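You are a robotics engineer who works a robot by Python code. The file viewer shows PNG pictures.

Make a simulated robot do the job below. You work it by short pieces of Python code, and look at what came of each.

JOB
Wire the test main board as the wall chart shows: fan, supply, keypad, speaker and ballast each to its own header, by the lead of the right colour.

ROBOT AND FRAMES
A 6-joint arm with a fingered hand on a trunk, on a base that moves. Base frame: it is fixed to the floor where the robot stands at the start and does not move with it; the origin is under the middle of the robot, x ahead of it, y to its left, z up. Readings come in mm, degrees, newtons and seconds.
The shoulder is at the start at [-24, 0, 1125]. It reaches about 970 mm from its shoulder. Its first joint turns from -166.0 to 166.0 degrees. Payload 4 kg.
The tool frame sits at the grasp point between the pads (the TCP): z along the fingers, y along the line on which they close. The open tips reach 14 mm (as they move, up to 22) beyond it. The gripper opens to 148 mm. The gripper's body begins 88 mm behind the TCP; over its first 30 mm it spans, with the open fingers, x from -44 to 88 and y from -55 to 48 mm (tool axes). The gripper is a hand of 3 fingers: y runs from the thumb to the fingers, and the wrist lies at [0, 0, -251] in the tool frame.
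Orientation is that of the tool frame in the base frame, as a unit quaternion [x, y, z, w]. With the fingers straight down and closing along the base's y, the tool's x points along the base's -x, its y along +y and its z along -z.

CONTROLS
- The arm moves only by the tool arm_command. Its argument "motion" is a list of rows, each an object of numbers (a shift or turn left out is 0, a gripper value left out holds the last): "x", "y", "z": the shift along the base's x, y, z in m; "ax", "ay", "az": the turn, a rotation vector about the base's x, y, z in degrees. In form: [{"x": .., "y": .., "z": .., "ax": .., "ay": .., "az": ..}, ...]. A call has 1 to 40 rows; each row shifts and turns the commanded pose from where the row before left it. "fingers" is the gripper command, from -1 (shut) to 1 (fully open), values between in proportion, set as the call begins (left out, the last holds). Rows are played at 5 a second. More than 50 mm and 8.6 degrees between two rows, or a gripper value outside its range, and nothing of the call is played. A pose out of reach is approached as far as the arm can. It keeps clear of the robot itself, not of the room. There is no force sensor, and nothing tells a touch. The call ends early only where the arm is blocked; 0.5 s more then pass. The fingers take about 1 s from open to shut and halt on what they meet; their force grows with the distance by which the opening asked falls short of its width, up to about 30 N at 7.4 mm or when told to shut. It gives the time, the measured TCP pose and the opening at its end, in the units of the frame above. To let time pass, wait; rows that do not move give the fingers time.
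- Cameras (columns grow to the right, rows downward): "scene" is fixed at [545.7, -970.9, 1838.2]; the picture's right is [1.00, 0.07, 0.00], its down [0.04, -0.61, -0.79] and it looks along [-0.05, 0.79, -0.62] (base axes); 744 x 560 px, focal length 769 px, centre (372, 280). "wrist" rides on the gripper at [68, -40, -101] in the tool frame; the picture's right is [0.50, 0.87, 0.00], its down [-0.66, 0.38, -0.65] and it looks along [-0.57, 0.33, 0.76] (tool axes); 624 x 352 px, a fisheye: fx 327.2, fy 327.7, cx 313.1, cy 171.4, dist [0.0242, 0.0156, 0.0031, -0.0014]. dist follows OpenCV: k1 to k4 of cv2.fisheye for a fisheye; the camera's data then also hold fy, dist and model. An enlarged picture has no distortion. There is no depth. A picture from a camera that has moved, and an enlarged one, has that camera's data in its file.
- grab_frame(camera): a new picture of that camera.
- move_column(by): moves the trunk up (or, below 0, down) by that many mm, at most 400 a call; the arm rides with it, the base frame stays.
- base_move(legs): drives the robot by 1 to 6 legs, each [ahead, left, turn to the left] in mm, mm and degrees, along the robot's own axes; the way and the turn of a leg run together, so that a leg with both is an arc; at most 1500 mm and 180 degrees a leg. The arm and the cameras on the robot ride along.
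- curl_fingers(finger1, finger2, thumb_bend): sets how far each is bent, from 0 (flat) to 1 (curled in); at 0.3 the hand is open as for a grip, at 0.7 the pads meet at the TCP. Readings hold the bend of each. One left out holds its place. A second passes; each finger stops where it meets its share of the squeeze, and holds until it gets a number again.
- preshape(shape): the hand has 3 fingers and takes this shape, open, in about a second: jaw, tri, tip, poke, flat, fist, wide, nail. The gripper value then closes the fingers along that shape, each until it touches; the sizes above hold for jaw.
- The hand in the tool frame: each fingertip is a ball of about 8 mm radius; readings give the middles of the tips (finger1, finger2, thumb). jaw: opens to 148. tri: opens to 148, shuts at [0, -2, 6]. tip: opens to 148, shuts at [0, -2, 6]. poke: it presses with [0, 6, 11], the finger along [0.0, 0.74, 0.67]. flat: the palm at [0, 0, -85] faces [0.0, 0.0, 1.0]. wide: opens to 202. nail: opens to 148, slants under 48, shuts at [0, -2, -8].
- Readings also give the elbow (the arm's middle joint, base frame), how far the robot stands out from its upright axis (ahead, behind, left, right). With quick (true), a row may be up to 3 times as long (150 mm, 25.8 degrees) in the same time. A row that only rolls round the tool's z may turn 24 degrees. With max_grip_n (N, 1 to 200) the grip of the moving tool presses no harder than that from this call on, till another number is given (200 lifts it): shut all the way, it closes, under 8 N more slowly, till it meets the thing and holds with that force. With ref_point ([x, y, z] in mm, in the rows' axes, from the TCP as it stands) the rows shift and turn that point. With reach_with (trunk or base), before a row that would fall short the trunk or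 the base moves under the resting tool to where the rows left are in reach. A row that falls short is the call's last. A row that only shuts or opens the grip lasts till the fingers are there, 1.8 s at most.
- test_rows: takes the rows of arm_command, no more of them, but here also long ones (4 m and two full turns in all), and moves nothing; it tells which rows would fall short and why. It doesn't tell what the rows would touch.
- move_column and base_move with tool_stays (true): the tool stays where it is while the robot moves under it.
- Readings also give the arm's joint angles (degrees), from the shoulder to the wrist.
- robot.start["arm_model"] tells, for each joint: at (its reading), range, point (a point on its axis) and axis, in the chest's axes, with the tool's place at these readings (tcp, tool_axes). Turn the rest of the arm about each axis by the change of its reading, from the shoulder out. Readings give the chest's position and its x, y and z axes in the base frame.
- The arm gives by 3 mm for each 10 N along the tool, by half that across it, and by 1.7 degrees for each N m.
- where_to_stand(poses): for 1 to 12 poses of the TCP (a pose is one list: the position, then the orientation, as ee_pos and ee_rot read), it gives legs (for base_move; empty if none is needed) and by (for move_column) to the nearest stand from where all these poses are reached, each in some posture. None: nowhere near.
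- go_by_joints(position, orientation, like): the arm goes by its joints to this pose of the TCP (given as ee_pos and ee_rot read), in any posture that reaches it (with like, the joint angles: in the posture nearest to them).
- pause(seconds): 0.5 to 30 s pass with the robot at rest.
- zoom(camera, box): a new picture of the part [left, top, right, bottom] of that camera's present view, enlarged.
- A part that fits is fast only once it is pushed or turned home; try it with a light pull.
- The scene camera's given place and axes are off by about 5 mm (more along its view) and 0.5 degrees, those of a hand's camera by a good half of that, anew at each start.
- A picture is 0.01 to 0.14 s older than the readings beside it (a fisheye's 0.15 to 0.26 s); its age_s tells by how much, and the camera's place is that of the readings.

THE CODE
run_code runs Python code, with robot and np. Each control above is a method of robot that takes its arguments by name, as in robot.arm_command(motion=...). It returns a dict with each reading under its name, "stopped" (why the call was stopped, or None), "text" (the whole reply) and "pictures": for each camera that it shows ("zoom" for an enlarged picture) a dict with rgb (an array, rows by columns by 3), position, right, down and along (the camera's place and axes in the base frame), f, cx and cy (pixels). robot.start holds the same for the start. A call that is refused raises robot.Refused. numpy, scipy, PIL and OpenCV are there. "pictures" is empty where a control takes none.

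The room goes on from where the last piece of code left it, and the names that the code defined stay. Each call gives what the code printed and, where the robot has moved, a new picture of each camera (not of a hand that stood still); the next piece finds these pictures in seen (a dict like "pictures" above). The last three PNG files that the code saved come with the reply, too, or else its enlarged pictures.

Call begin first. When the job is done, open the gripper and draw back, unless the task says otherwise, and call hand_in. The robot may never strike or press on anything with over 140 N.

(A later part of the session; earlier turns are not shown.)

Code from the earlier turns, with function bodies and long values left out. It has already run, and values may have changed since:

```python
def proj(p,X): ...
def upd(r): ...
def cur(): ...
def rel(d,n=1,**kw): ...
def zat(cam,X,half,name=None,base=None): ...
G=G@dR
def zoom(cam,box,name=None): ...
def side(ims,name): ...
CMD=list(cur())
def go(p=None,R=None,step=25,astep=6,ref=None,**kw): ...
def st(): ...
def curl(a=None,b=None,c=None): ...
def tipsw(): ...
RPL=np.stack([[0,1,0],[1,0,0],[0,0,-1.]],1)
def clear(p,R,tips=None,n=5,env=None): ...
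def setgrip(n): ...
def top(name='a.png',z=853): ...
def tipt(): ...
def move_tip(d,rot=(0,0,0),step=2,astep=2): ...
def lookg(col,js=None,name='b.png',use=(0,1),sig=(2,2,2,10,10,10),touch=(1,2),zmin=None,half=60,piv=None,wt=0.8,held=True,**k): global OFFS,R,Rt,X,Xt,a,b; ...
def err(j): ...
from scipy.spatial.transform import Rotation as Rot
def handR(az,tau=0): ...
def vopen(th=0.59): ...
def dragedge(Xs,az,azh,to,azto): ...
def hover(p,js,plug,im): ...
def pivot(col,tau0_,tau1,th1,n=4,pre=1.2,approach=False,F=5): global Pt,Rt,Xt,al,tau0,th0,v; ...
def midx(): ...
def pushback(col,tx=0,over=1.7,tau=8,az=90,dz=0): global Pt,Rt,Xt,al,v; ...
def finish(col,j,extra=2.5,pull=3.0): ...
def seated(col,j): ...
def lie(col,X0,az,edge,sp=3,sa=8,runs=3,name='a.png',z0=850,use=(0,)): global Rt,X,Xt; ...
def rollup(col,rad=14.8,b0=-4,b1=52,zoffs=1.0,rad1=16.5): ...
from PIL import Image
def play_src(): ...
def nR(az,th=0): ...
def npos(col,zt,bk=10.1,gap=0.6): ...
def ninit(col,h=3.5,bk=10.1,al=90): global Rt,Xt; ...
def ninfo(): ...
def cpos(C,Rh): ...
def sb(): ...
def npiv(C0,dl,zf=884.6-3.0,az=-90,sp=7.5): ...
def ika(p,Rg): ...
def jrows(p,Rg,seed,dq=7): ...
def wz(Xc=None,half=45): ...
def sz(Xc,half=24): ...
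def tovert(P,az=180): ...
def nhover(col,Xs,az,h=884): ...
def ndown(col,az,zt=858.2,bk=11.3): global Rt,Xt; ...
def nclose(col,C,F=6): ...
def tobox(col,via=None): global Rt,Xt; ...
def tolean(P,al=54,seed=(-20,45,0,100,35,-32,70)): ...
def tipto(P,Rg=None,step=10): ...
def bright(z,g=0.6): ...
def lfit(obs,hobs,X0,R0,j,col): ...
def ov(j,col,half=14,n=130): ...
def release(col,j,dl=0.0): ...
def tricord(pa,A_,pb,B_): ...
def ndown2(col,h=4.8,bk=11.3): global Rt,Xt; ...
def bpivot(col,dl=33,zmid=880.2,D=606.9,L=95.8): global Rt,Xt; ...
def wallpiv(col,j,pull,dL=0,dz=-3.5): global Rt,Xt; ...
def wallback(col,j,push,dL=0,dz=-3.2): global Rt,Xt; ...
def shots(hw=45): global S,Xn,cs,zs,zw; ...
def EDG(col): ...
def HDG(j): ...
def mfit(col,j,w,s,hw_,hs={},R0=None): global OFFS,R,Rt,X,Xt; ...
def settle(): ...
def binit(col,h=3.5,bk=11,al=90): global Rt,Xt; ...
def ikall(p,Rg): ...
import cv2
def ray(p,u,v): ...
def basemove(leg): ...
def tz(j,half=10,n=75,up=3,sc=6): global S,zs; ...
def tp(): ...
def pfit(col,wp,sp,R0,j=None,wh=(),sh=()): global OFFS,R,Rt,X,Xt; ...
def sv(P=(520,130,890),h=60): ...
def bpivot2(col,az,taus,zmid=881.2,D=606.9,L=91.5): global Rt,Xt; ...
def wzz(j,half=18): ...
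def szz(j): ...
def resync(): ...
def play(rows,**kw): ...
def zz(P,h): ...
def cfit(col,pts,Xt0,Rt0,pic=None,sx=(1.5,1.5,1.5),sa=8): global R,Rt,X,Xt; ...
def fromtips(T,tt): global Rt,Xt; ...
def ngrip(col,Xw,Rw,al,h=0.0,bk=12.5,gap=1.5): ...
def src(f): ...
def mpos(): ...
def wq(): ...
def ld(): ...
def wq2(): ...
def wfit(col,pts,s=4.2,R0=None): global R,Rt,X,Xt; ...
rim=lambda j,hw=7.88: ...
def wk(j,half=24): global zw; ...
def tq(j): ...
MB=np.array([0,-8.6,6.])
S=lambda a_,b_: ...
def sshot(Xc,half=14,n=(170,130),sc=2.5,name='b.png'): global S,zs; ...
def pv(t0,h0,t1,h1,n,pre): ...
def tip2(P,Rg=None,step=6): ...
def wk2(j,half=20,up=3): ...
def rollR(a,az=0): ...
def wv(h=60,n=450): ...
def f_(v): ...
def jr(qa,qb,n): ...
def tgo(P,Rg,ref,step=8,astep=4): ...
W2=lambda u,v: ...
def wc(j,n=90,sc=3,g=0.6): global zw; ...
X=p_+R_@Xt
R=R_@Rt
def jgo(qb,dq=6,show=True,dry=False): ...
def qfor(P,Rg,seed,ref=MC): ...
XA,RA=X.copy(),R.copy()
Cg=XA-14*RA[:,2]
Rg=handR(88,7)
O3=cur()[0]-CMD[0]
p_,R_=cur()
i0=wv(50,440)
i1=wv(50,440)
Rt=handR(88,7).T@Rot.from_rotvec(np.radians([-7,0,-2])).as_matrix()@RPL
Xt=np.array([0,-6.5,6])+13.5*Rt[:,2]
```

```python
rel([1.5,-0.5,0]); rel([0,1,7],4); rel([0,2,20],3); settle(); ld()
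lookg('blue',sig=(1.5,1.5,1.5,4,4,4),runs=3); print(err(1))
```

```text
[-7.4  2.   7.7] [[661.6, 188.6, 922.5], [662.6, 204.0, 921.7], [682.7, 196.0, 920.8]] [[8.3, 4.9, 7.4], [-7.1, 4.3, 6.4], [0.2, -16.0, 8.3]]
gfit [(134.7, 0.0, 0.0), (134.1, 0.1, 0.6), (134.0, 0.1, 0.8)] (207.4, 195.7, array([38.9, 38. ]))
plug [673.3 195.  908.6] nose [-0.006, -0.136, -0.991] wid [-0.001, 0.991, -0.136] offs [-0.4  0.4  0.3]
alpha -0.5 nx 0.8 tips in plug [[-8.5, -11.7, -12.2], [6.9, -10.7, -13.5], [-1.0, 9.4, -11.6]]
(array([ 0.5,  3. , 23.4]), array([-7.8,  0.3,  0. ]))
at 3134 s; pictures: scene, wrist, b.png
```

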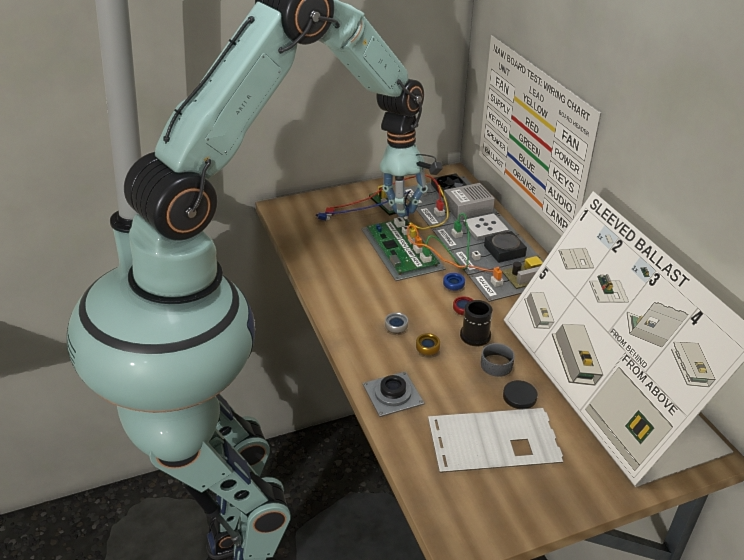

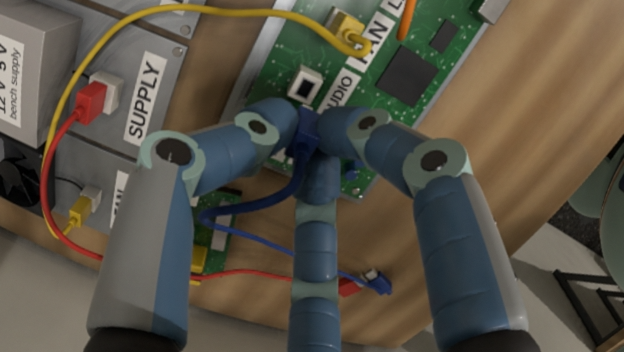

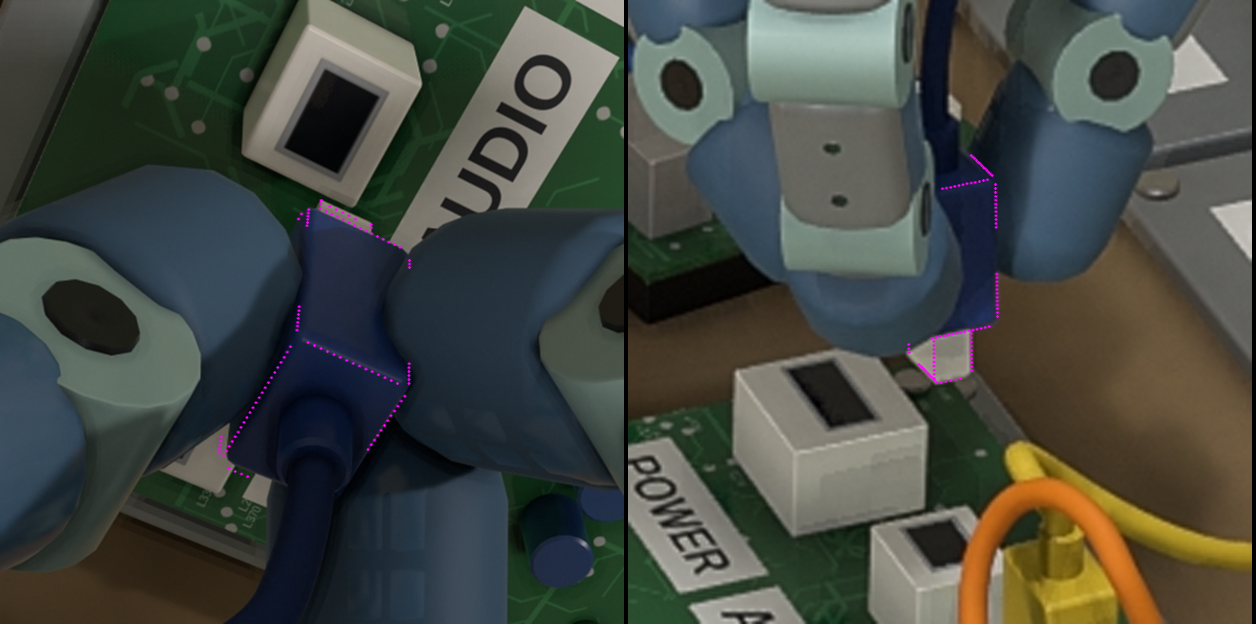

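```python
XtA,RtA=Xt.copy(),Rt.copy()
go([650,215,1000],handR(85,0),ref=MB,step=12); go([540,270,1090],handR(80,0),ref=MB,step=12); i0=zoom('scene',[200,40,500,280])['rgb']
go([505,275,1195],handR(75,0),ref=MB,step=8); upd(robot.pause(seconds=1)); ld()
side([i0,zoom('scene',[200,40,500,280])['rgb']],'a.png')
```

```text
[-8.   2.5  5.5] [[481.9, 272.9, 1199.0], [486.4, 287.6, 1200.1], [504.2, 275.5, 1198.3]] [[8.3, 4.9, 7.4], [-7.1, 4.3, 6.4], [0.2, -16.0, 8.3]]
at 3144 s; pictures: scene, wrist, a.png
```

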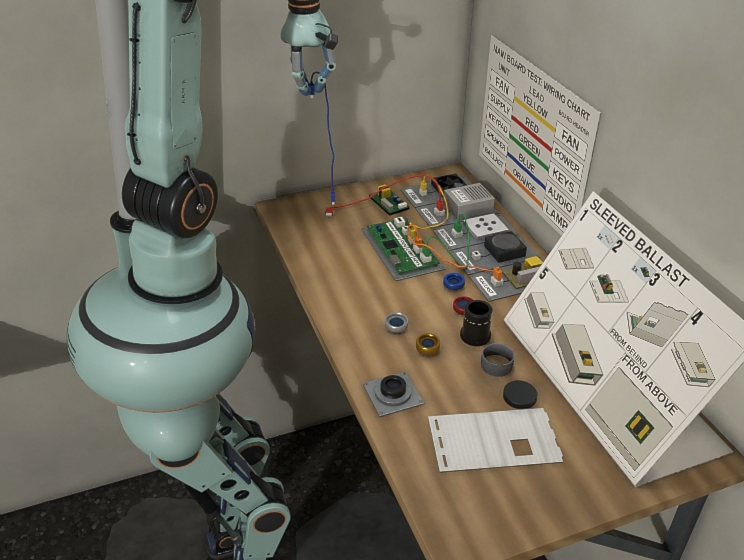

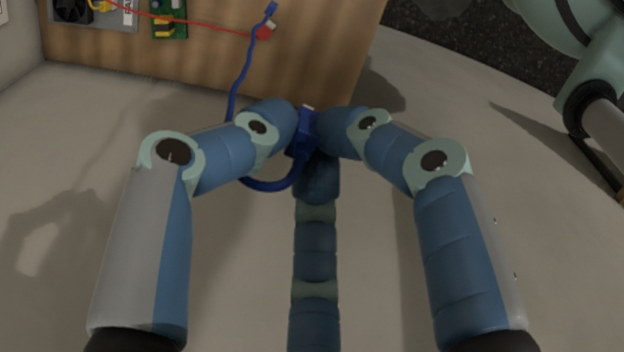

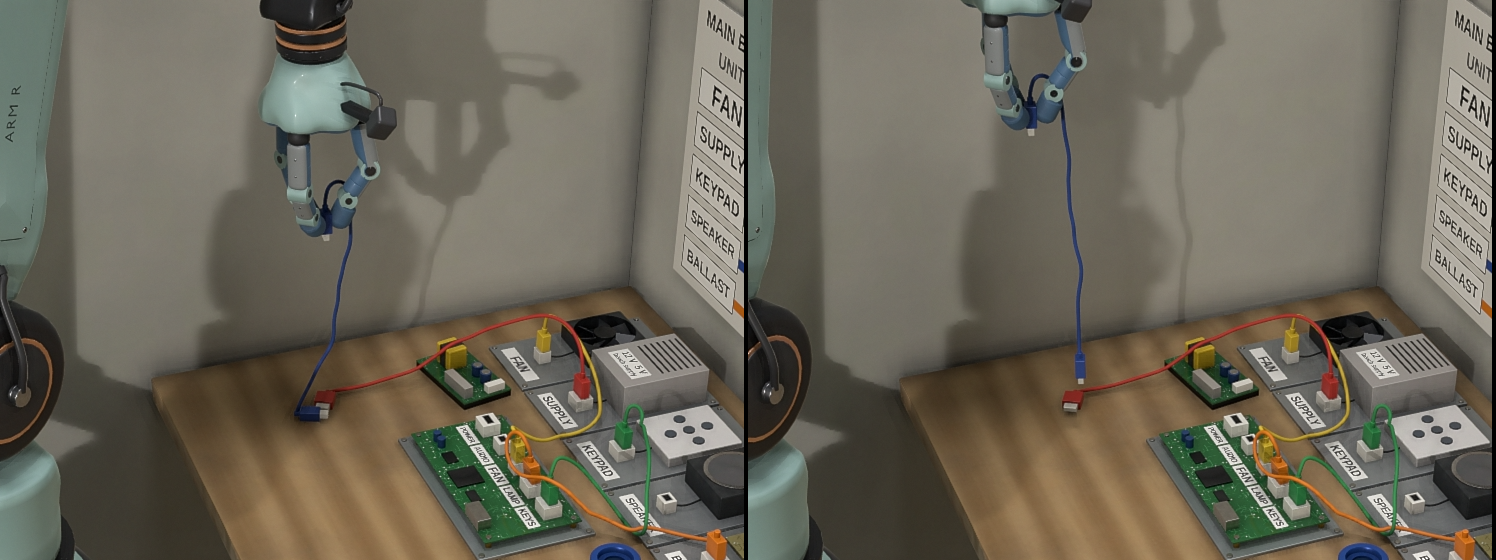

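```python
go([510,170,1195],handR(0,0),ref=MB,step=10,astep=5); go([515,55,1195],handR(-90,0),ref=MB,step=10,astep=5); upd(robot.pause(seconds=2)); st()
i0=zoom('scene',[230,90,530,330])['rgb']
go([520,55,1162],handR(-90,0),ref=MB,step=5); settle()
side([i0,zoom('scene',[230,90,530,330])['rgb']],'a.png')
```

```text
t 3154.2 p [ 516.8   58.1 1207.8] -cmd [-6.8  3.1  6.8] [0.1 0.5 0.2] q [-2.2, -10.4, 0.0, 112.9, -0.2, 72.3, 1.5] tips [[8.3, 4.9, 7.4], [-7.1, 4.3, 6.4], [0.2, -16.0, 8.3]] [0.69, 0.69, 0.68]
at 3157 s; pictures: scene, wrist, a.png
```

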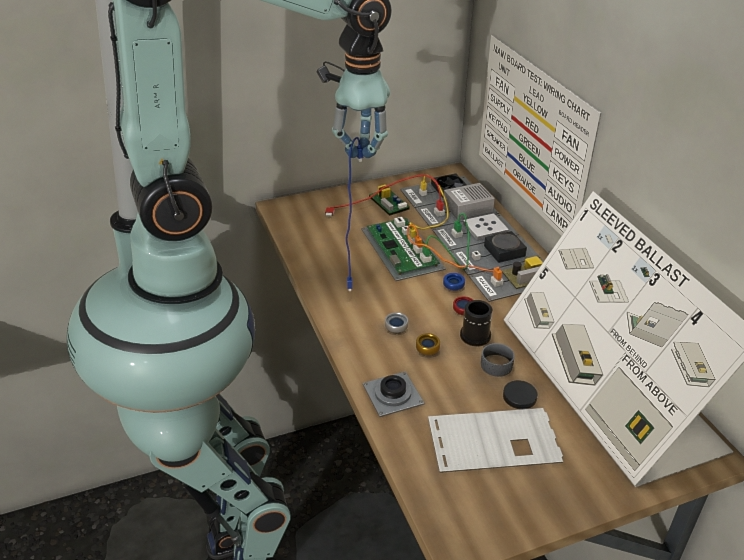

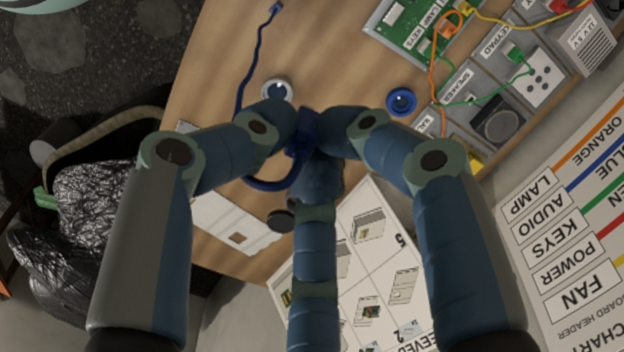

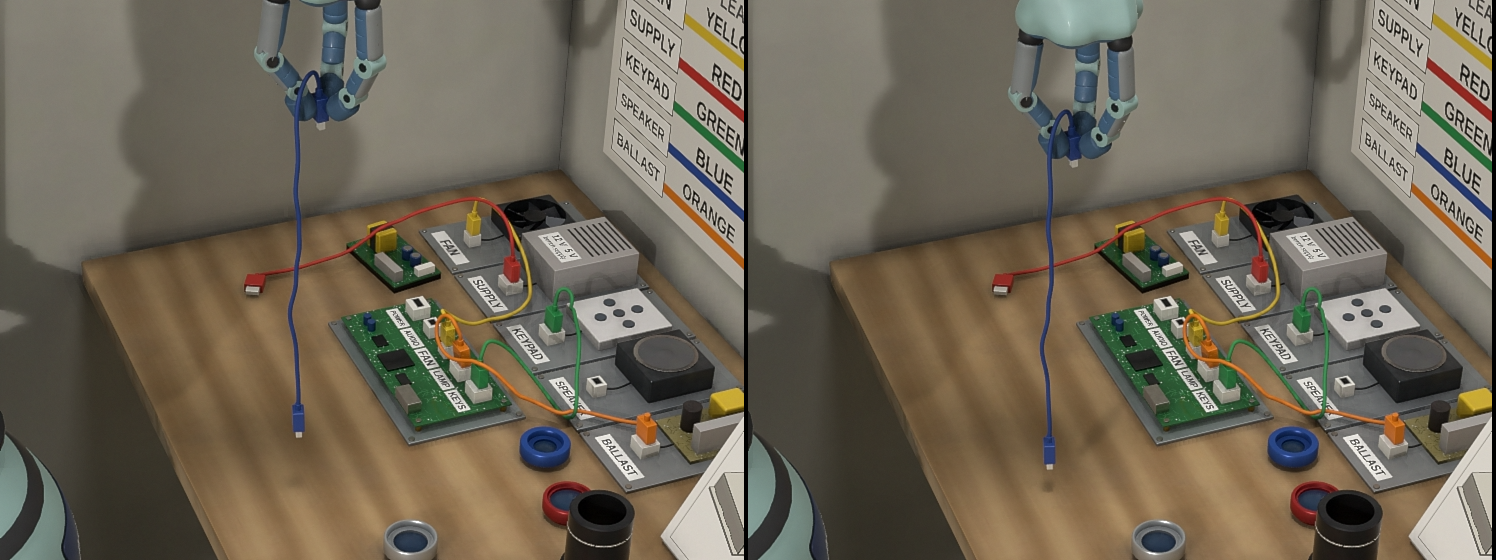

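```python
Rg=handR(-90,0)
go([528,55,1141],Rg,ref=MB,step=4); go([570,56,1128],Rg,ref=MB,step=6); go([640,58,1095],Rg,ref=MB,step=8); i0=zoom('scene',[280,130,540,340])['rgb']
go([720,60,1030],Rg,ref=MB,step=8); go([783,58,975],Rg,ref=MB,step=8); settle(); ld()
side([i0,zoom('scene',[280,130,540,340])['rgb']],'a.png')
```

```text
[-7.7  2.4  6.8] [[788.7, 68.7, 980.4], [788.1, 53.3, 981.4], [767.8, 60.6, 979.6]] [[8.3, 4.9, 7.4], [-7.1, 4.3, 6.4], [0.2, -16.0, 8.3]]
at 3170 s; pictures: scene, wrist, a.png
```

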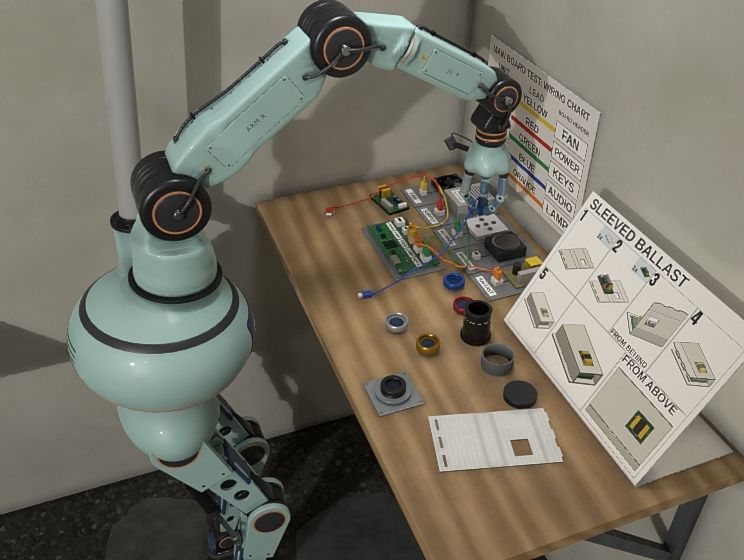

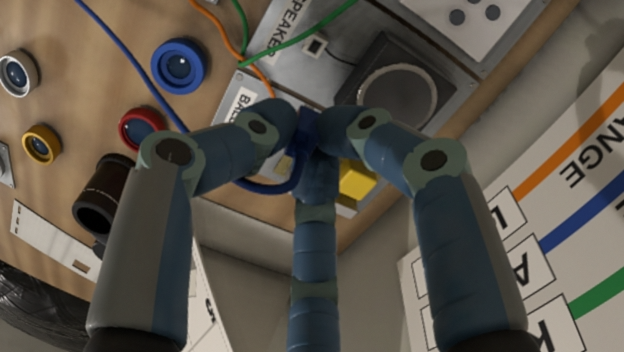

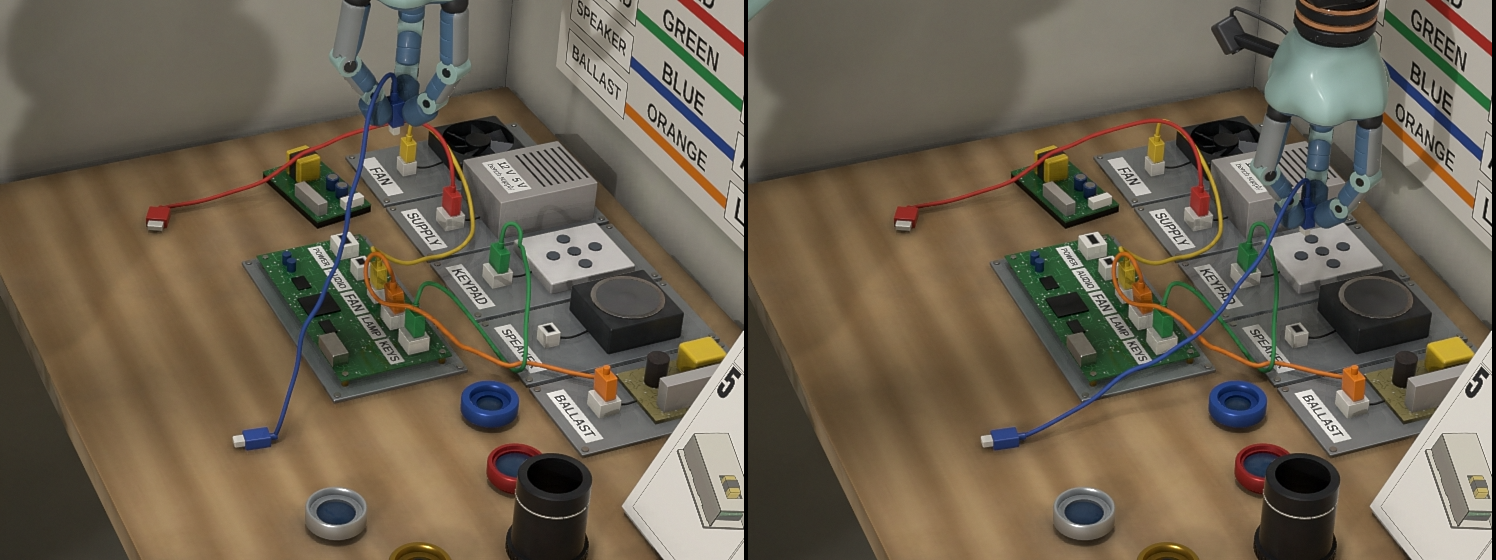

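```python
j=8; Xt,Rt=XtA.copy(),RtA.copy()
RP2=RPL@np.diag([-1,-1,1.]); Rg=RP2@Rt.T; print(np.degrees(Rot.from_matrix(Rg@handR(-90,0).T).as_rotvec()))
O3=cur()[0]-CMD[0]; print(clear(G[j]+[0,0,-8]-Rg@tipt(),Rg,n=6))
tip2(G[j]+[0,0,32],Rg,step=8); settle(); O3=cur()[0]-CMD[0]
lookg('blue',sig=(1,1,1,3,3,3),runs=3); print(err(j))
za=zat('wrist',G[j]+[-10,0,10],80); zb=zat('scene',G[j]+[-10,0,15],30); side([za['rgb'],zb['rgb']],'a.png')
```

```text
[-0.8  0.5 -1.6]
[('f3.0', 'sspeaker', 3.6), ('f1.0', 'sspeaker', 4.9), ('f2.0', 'sspeaker', 5.7), ('f1.1', 'speaker', 9.5), ('f2.1', 'speaker', 11.7), ('f1.0', 'speaker', 12.9)]
gfit [(180.1, 0.0, 0.0), (179.7, 0.0, 0.1), (179.5, 0.1, 0.3)] (303.1, 291.1, array([38.8, 55. ]))
plug [784.3  60.2 909.4] nose [0.03, -0.029, -0.999] wid [0.069, -0.997, 0.031] offs [ 0.5 -0.1  0.3]
alpha -2.6 nx -0.9 tips in plug [[-7.0, -12.1, -11.4], [8.3, -10.2, -12.1], [-0.9, 9.4, -11.3]]
(array([ 2.2, -1.1, 33.7]), array([-1.7, -1.6,  4. ]))
at 3172 s; pictures: scene, wrist, b.png, a.png
```

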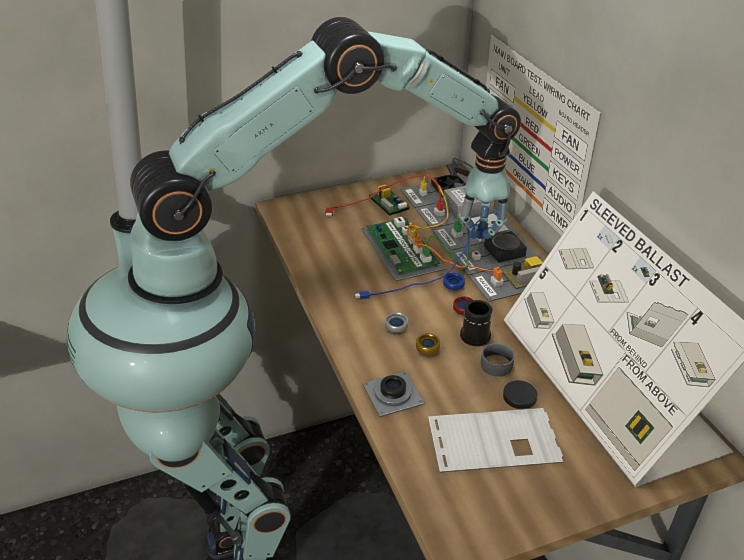

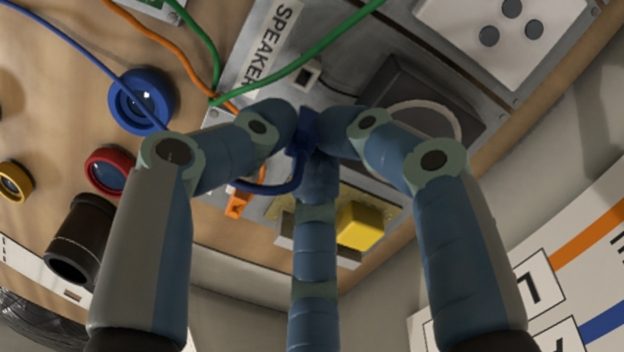

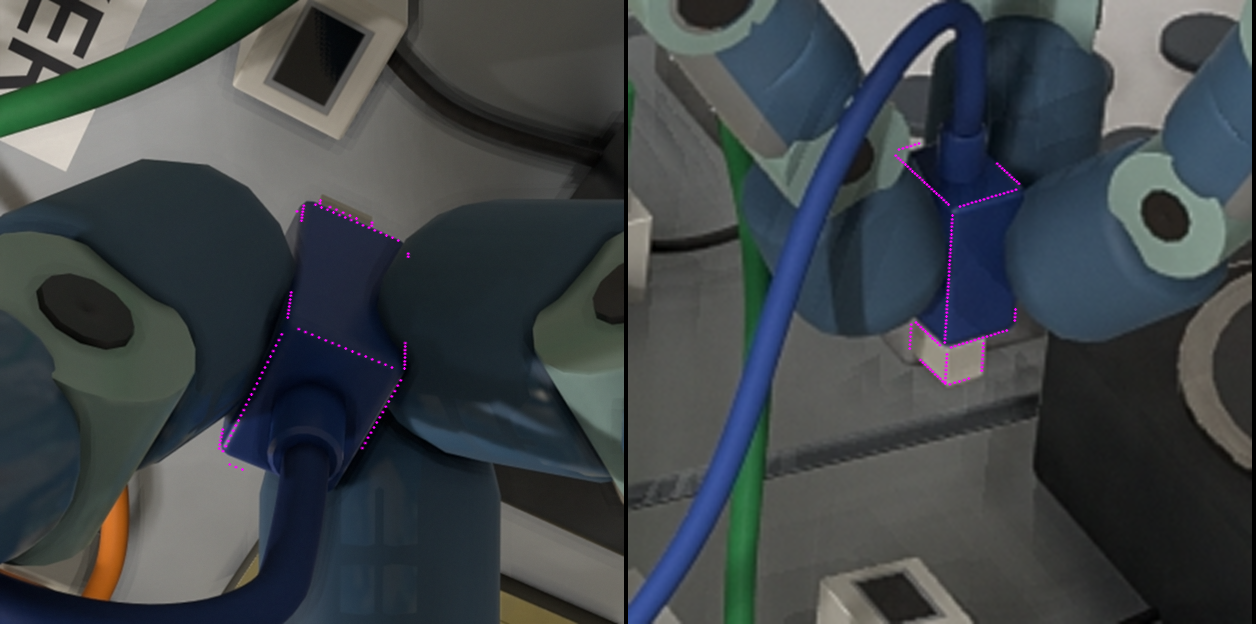

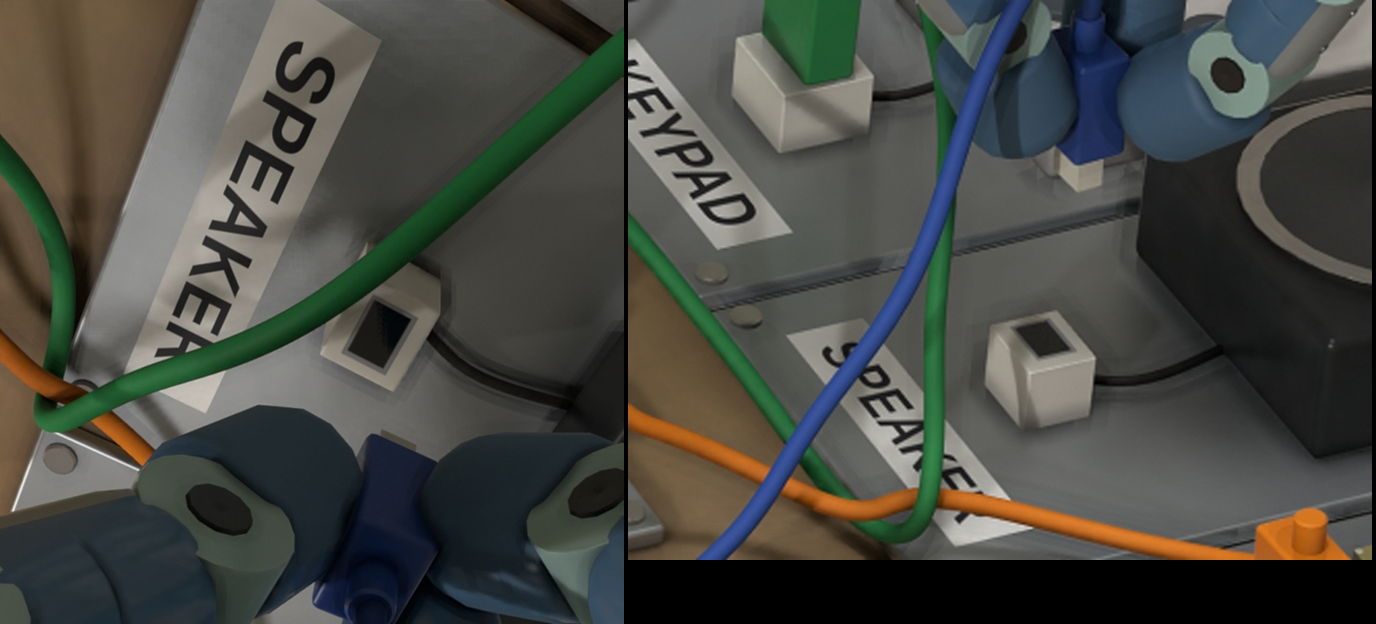

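```python
move_tip([-1.6,0.8,-14],rot=(1.2,1.2,-2.5),step=5); move_tip([0,0,-11],step=4); settle(); ld()
lookg('blue',sig=(1,1,1,3,3,3),runs=3); print(err(j))
zw=zat('wrist',G[j]+[0,0,8],30); im=bright(zw,0.6).copy()
cv2.polylines(im,[np.round(proj(zw,rim(j,5.38))).astype(np.int32)],True,(255,0,255),1)
sshot(G[j]+[0,0,8],n=(110,100),sc=3.1); side([im,np.array(Image.open('b.png'))],'a.png')
```

```text
[-6.9  1.8  7.7] [[794.3, 68.8, 895.9], [792.7, 53.5, 896.8], [772.9, 62.1, 895.7]] [[8.3, 4.9, 7.4], [-7.1, 4.3, 6.4], [0.2, -16.0, 8.3]]
gfit [(186.2, 0.0, 0.0), (184.8, 0.4, 1.7), (184.5, 0.4, 1.2)] (324.2, 318.3, array([37.3, 53.6]))
plug [782.5  61.1 884.4] nose [0.025, -0.011, -1.0] wid [0.032, -0.999, 0.012] offs [ 0.1 -0.   0. ]
alpha -3.7 nx -0.8 tips in plug [[-6.9, -12.1, -10.9], [8.4, -10.1, -11.7], [-0.8, 9.5, -11.3]]
(array([ 0.1, -0. ,  8.6]), array([-0.7, -1.4,  1.9]))
at 3175 s; pictures: scene, wrist, b.png, a.png
```

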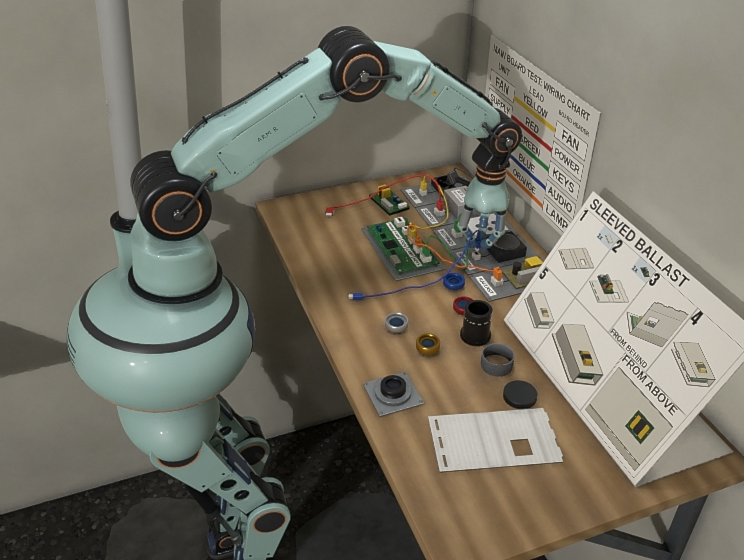

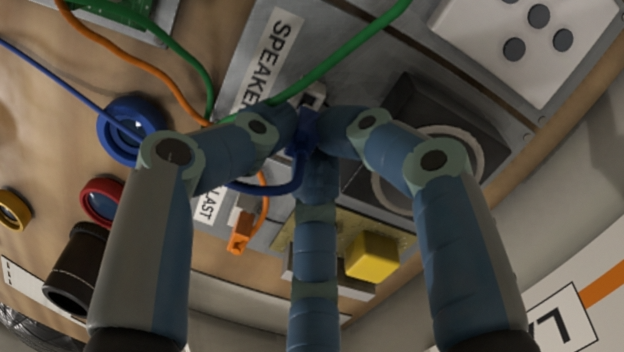

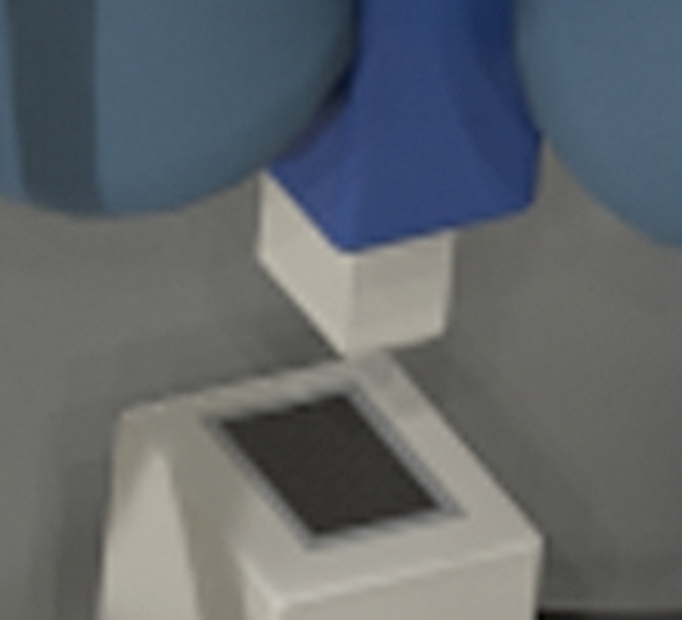

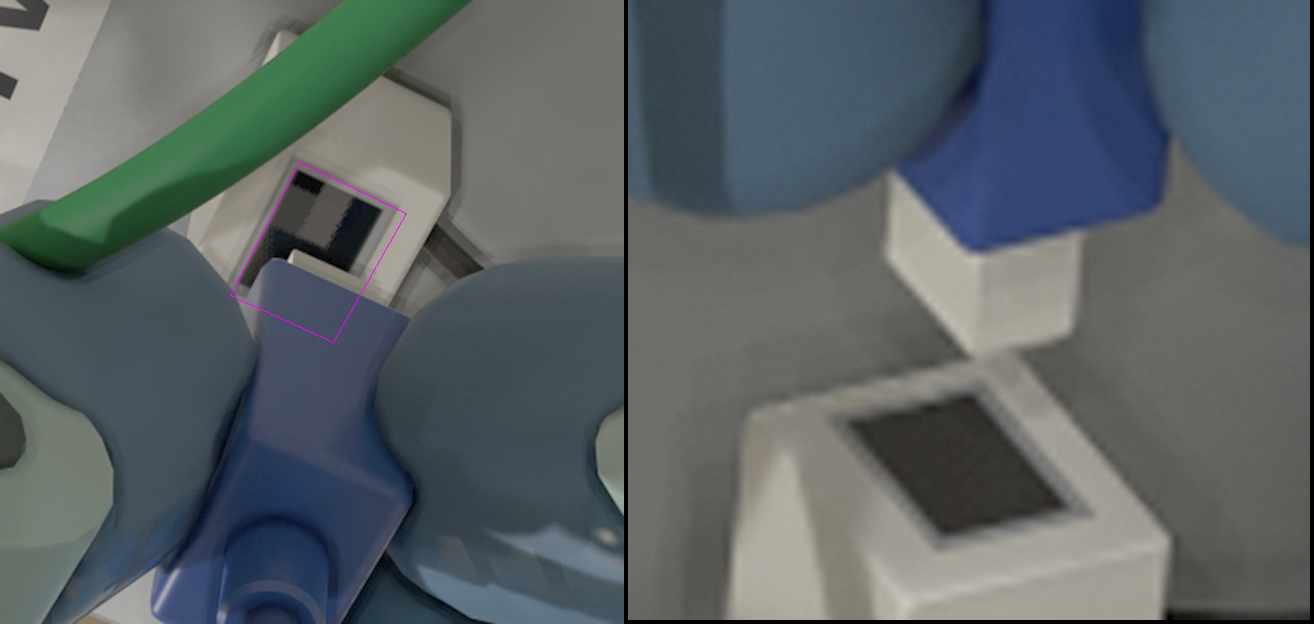

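```python
def ss(j,up=6,n=(90,90),sc=2.4):
    sshot(G[j]+[0,0,up],n=n,sc=sc,name='c.png'); return np.array(Image.open('c.png'))
ims=[]
move_tip([0,0,-7],rot=(0.7,1.2,-1.5),step=3); settle(); ld(); ims.append(ss(j))
for k in range(2):
    move_tip([0,0,-2.2]); settle(); ld(); ims.append(ss(j))
side(ims,'a.png'); Image.fromarray(wk(j)).save('b.png')
```

```text
[-7.2  1.9  6.3] [[794.6, 68.4, 887.3], [792.7, 53.1, 888.2], [773.0, 62.2, 887.6]] [[8.3, 4.9, 7.4], [-7.1, 4.3, 6.4], [0.2, -16.0, 8.3]]
[-7.8  1.1  7.5] [[794.0, 67.6, 886.3], [792.1, 52.3, 887.2], [772.4, 61.3, 886.6]] [[8.3, 4.9, 7.4], [-7.1, 4.3, 6.4], [0.2, -16.0, 8.3]]
[-7.1  1.1  7.9] [[794.6, 67.6, 884.5], [792.8, 52.3, 885.4], [773.1, 61.3, 884.8]] [[8.3, 4.9, 7.4], [-7.1, 4.3, 6.4], [0.2, -16.0, 8.3]]
at 3178 s; pictures: scene, wrist, c.png, a.png, b.png
```

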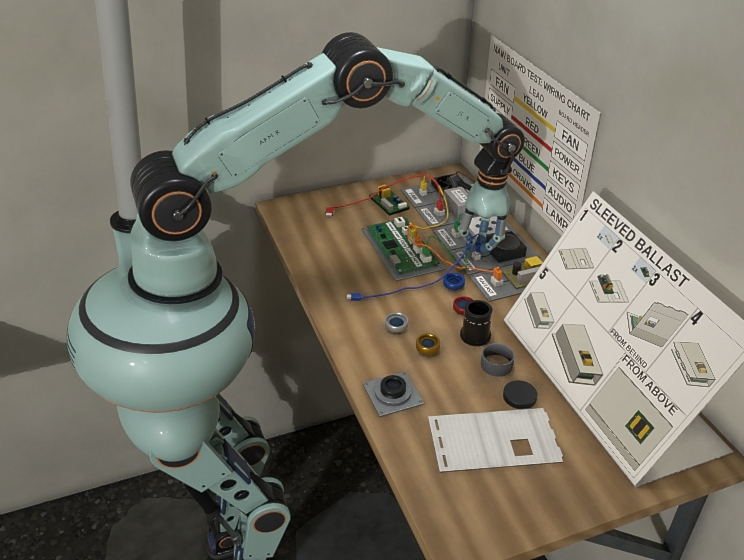

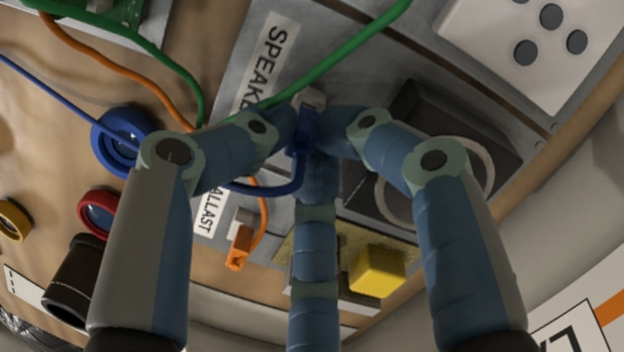

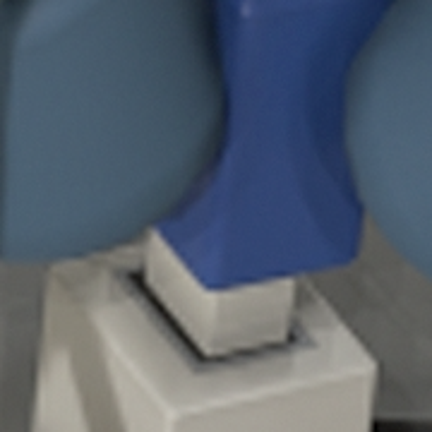

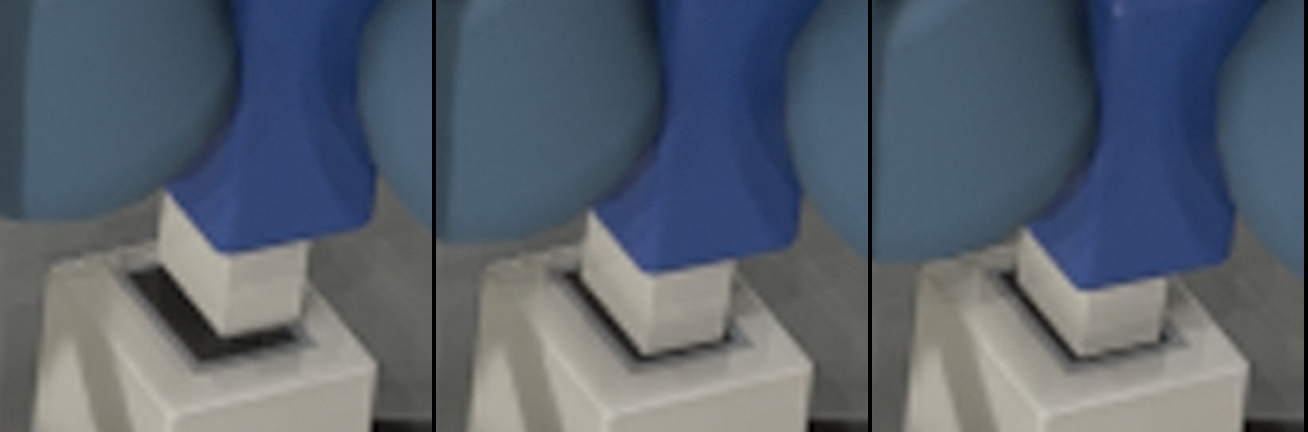

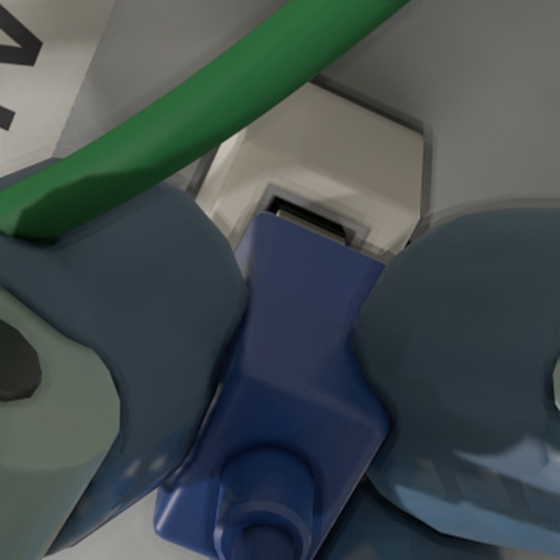

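```python
ims=[]
move_tip([0,0,-2.2]); setgrip(22); curl(None,None,0.75); settle(); ld(); ims.append(ss(j))
for d_ in ([0,0,-2.5],[0,0,-2.5]):
    move_tip(d_); settle(); ld(); ims.append(ss(j))
side(ims,'a.png')
```

```text
[-8.5  1.   8.8] [[792.7, 66.5, 885.5], [792.3, 50.8, 884.5], [772.0, 59.8, 884.5]] [[7.3, 4.3, 5.1], [-8.4, 5.3, 5.9], [-1.2, -15.6, 7.2]]
[-7.3  0.6 10.5] [[793.8, 66.2, 884.7], [792.3, 50.4, 882.8], [773.2, 59.4, 883.7]] [[7.3, 4.3, 5.1], [-8.6, 4.2, 6.8], [-1.2, -15.6, 7.2]]
[-8.7  1.9 10.1] [[792.5, 67.5, 881.8], [790.9, 51.7, 879.9], [771.8, 60.7, 880.8]] [[7.3, 4.3, 5.1], [-8.6, 4.2, 6.8], [-1.2, -15.6, 7.2]]
at 3183 s; pictures: scene, wrist, c.png, a.png
```

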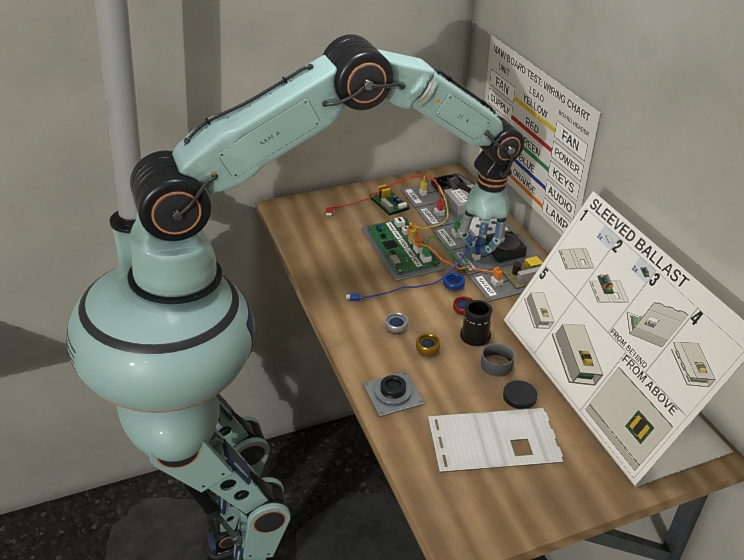

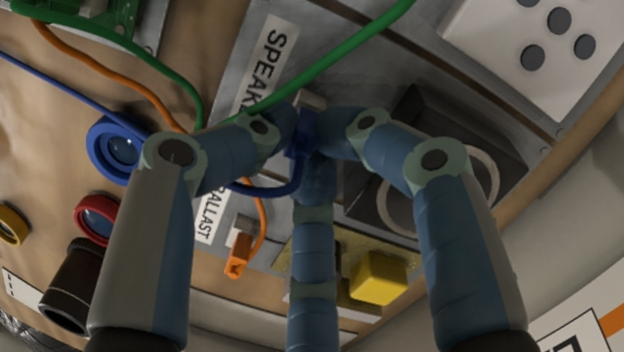

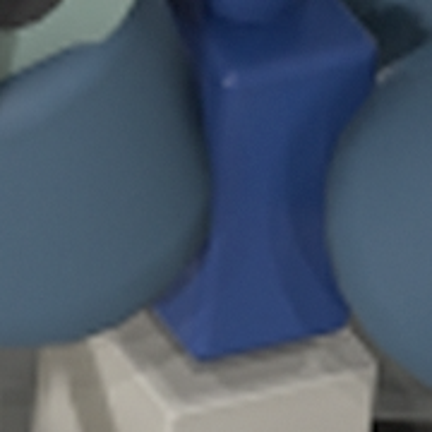

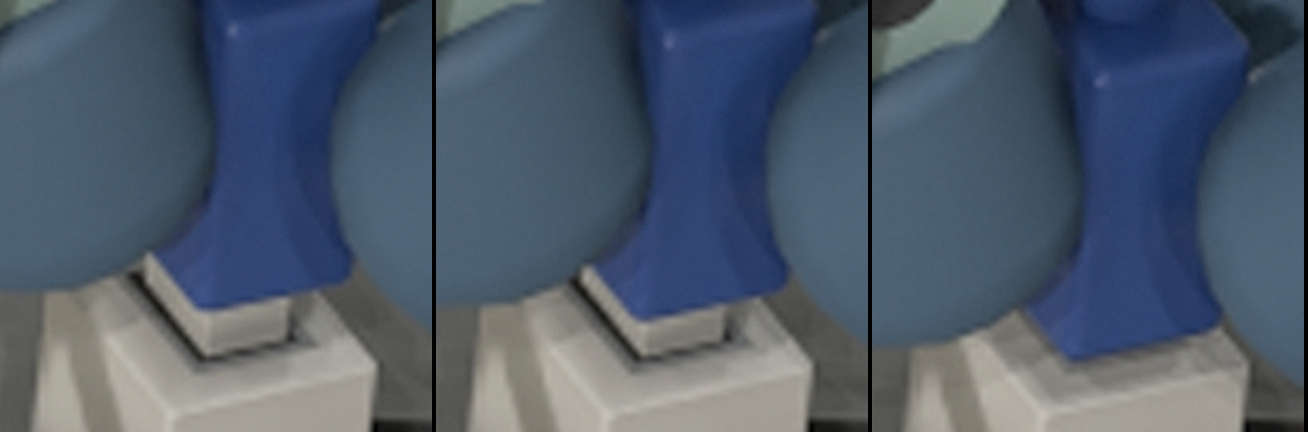

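```python
ims=[]
for d_ in ([0.6,0,-1.8],[-0.8,0,-1.2]):
    move_tip(d_); settle(); ld(); ims.append(ss(j))
side(ims+[tq(j)],'a.png')
```

```text
[-8.9  0.7  8.2] [[792.9, 66.2, 878.1], [791.3, 50.4, 876.2], [772.2, 59.4, 877.1]] [[7.3, 4.3, 5.1], [-8.6, 4.2, 6.8], [-1.2, -15.6, 7.2]]
[-8.1  0.7  9.3] [[792.9, 66.2, 878.0], [791.3, 50.4, 876.2], [772.2, 59.4, 877.1]] [[7.3, 4.3, 5.1], [-8.6, 4.2, 6.8], [-1.2, -15.6, 7.2]]
at 3185 s; pictures: scene, wrist, c.png, a.png
```

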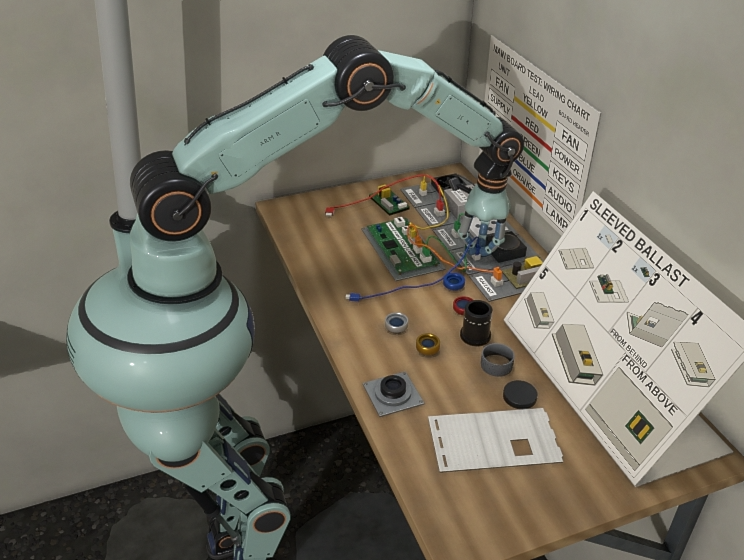

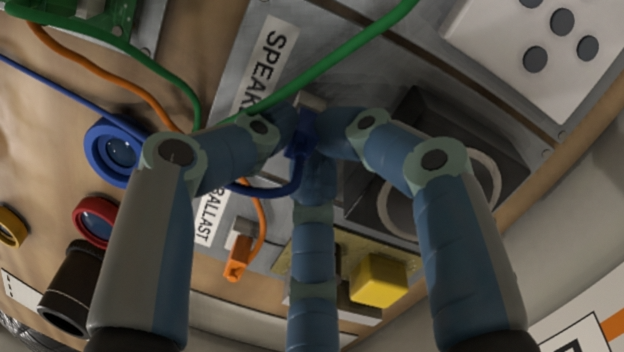

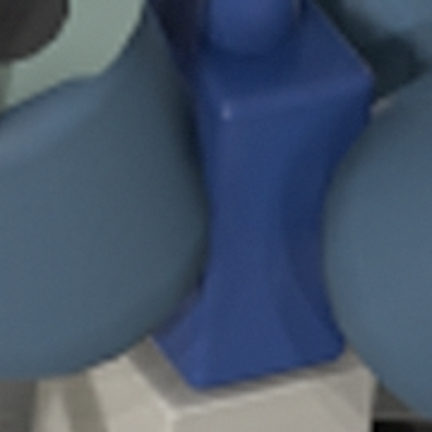

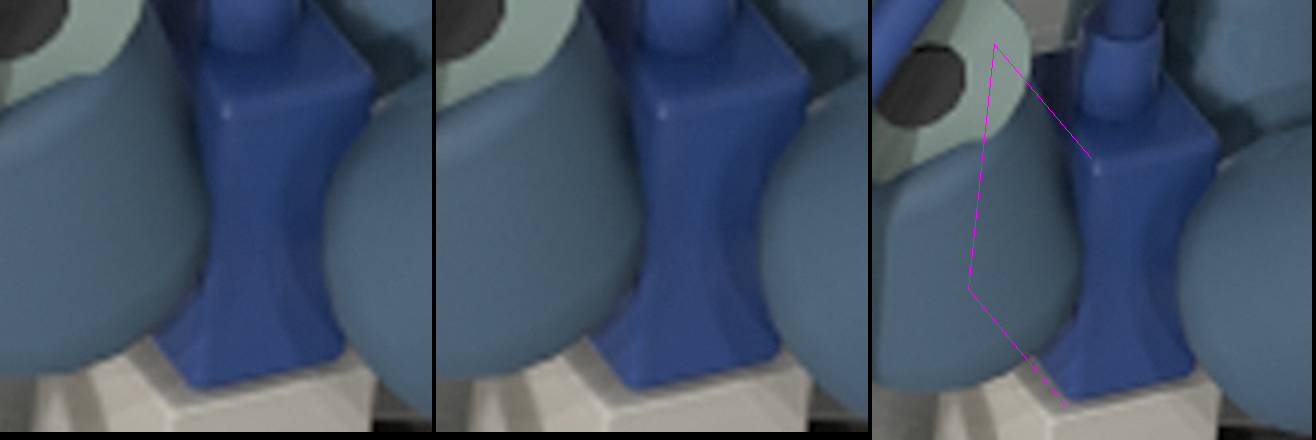

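```python
rel([0,0,2.2]); setgrip(6); curl(0.68,0.68,0.605); settle(); ld()
rel([0,0,28],5); i0=zz(G[j]+[-10,0,25],40); rel([0,0,30],4); rel([0,0,60],4); settle()
side([i0,zz(G[j]+[-10,0,25],40)],'a.png'); side([tq(8),tq(7),tq(9)],'b.png'); top('c.png')
```

```text
[-7.2  0.7  7.5] [[795.6, 69.3, 877.1], [793.8, 48.8, 877.9], [761.8, 61.8, 878.9]] [[10.5, 5.9, 6.4], [-10.1, 5.8, 5.3], [0.1, -27.2, 6.4]]
at 3193 s; pictures: scene, wrist, a.png, b.png, c.png
```

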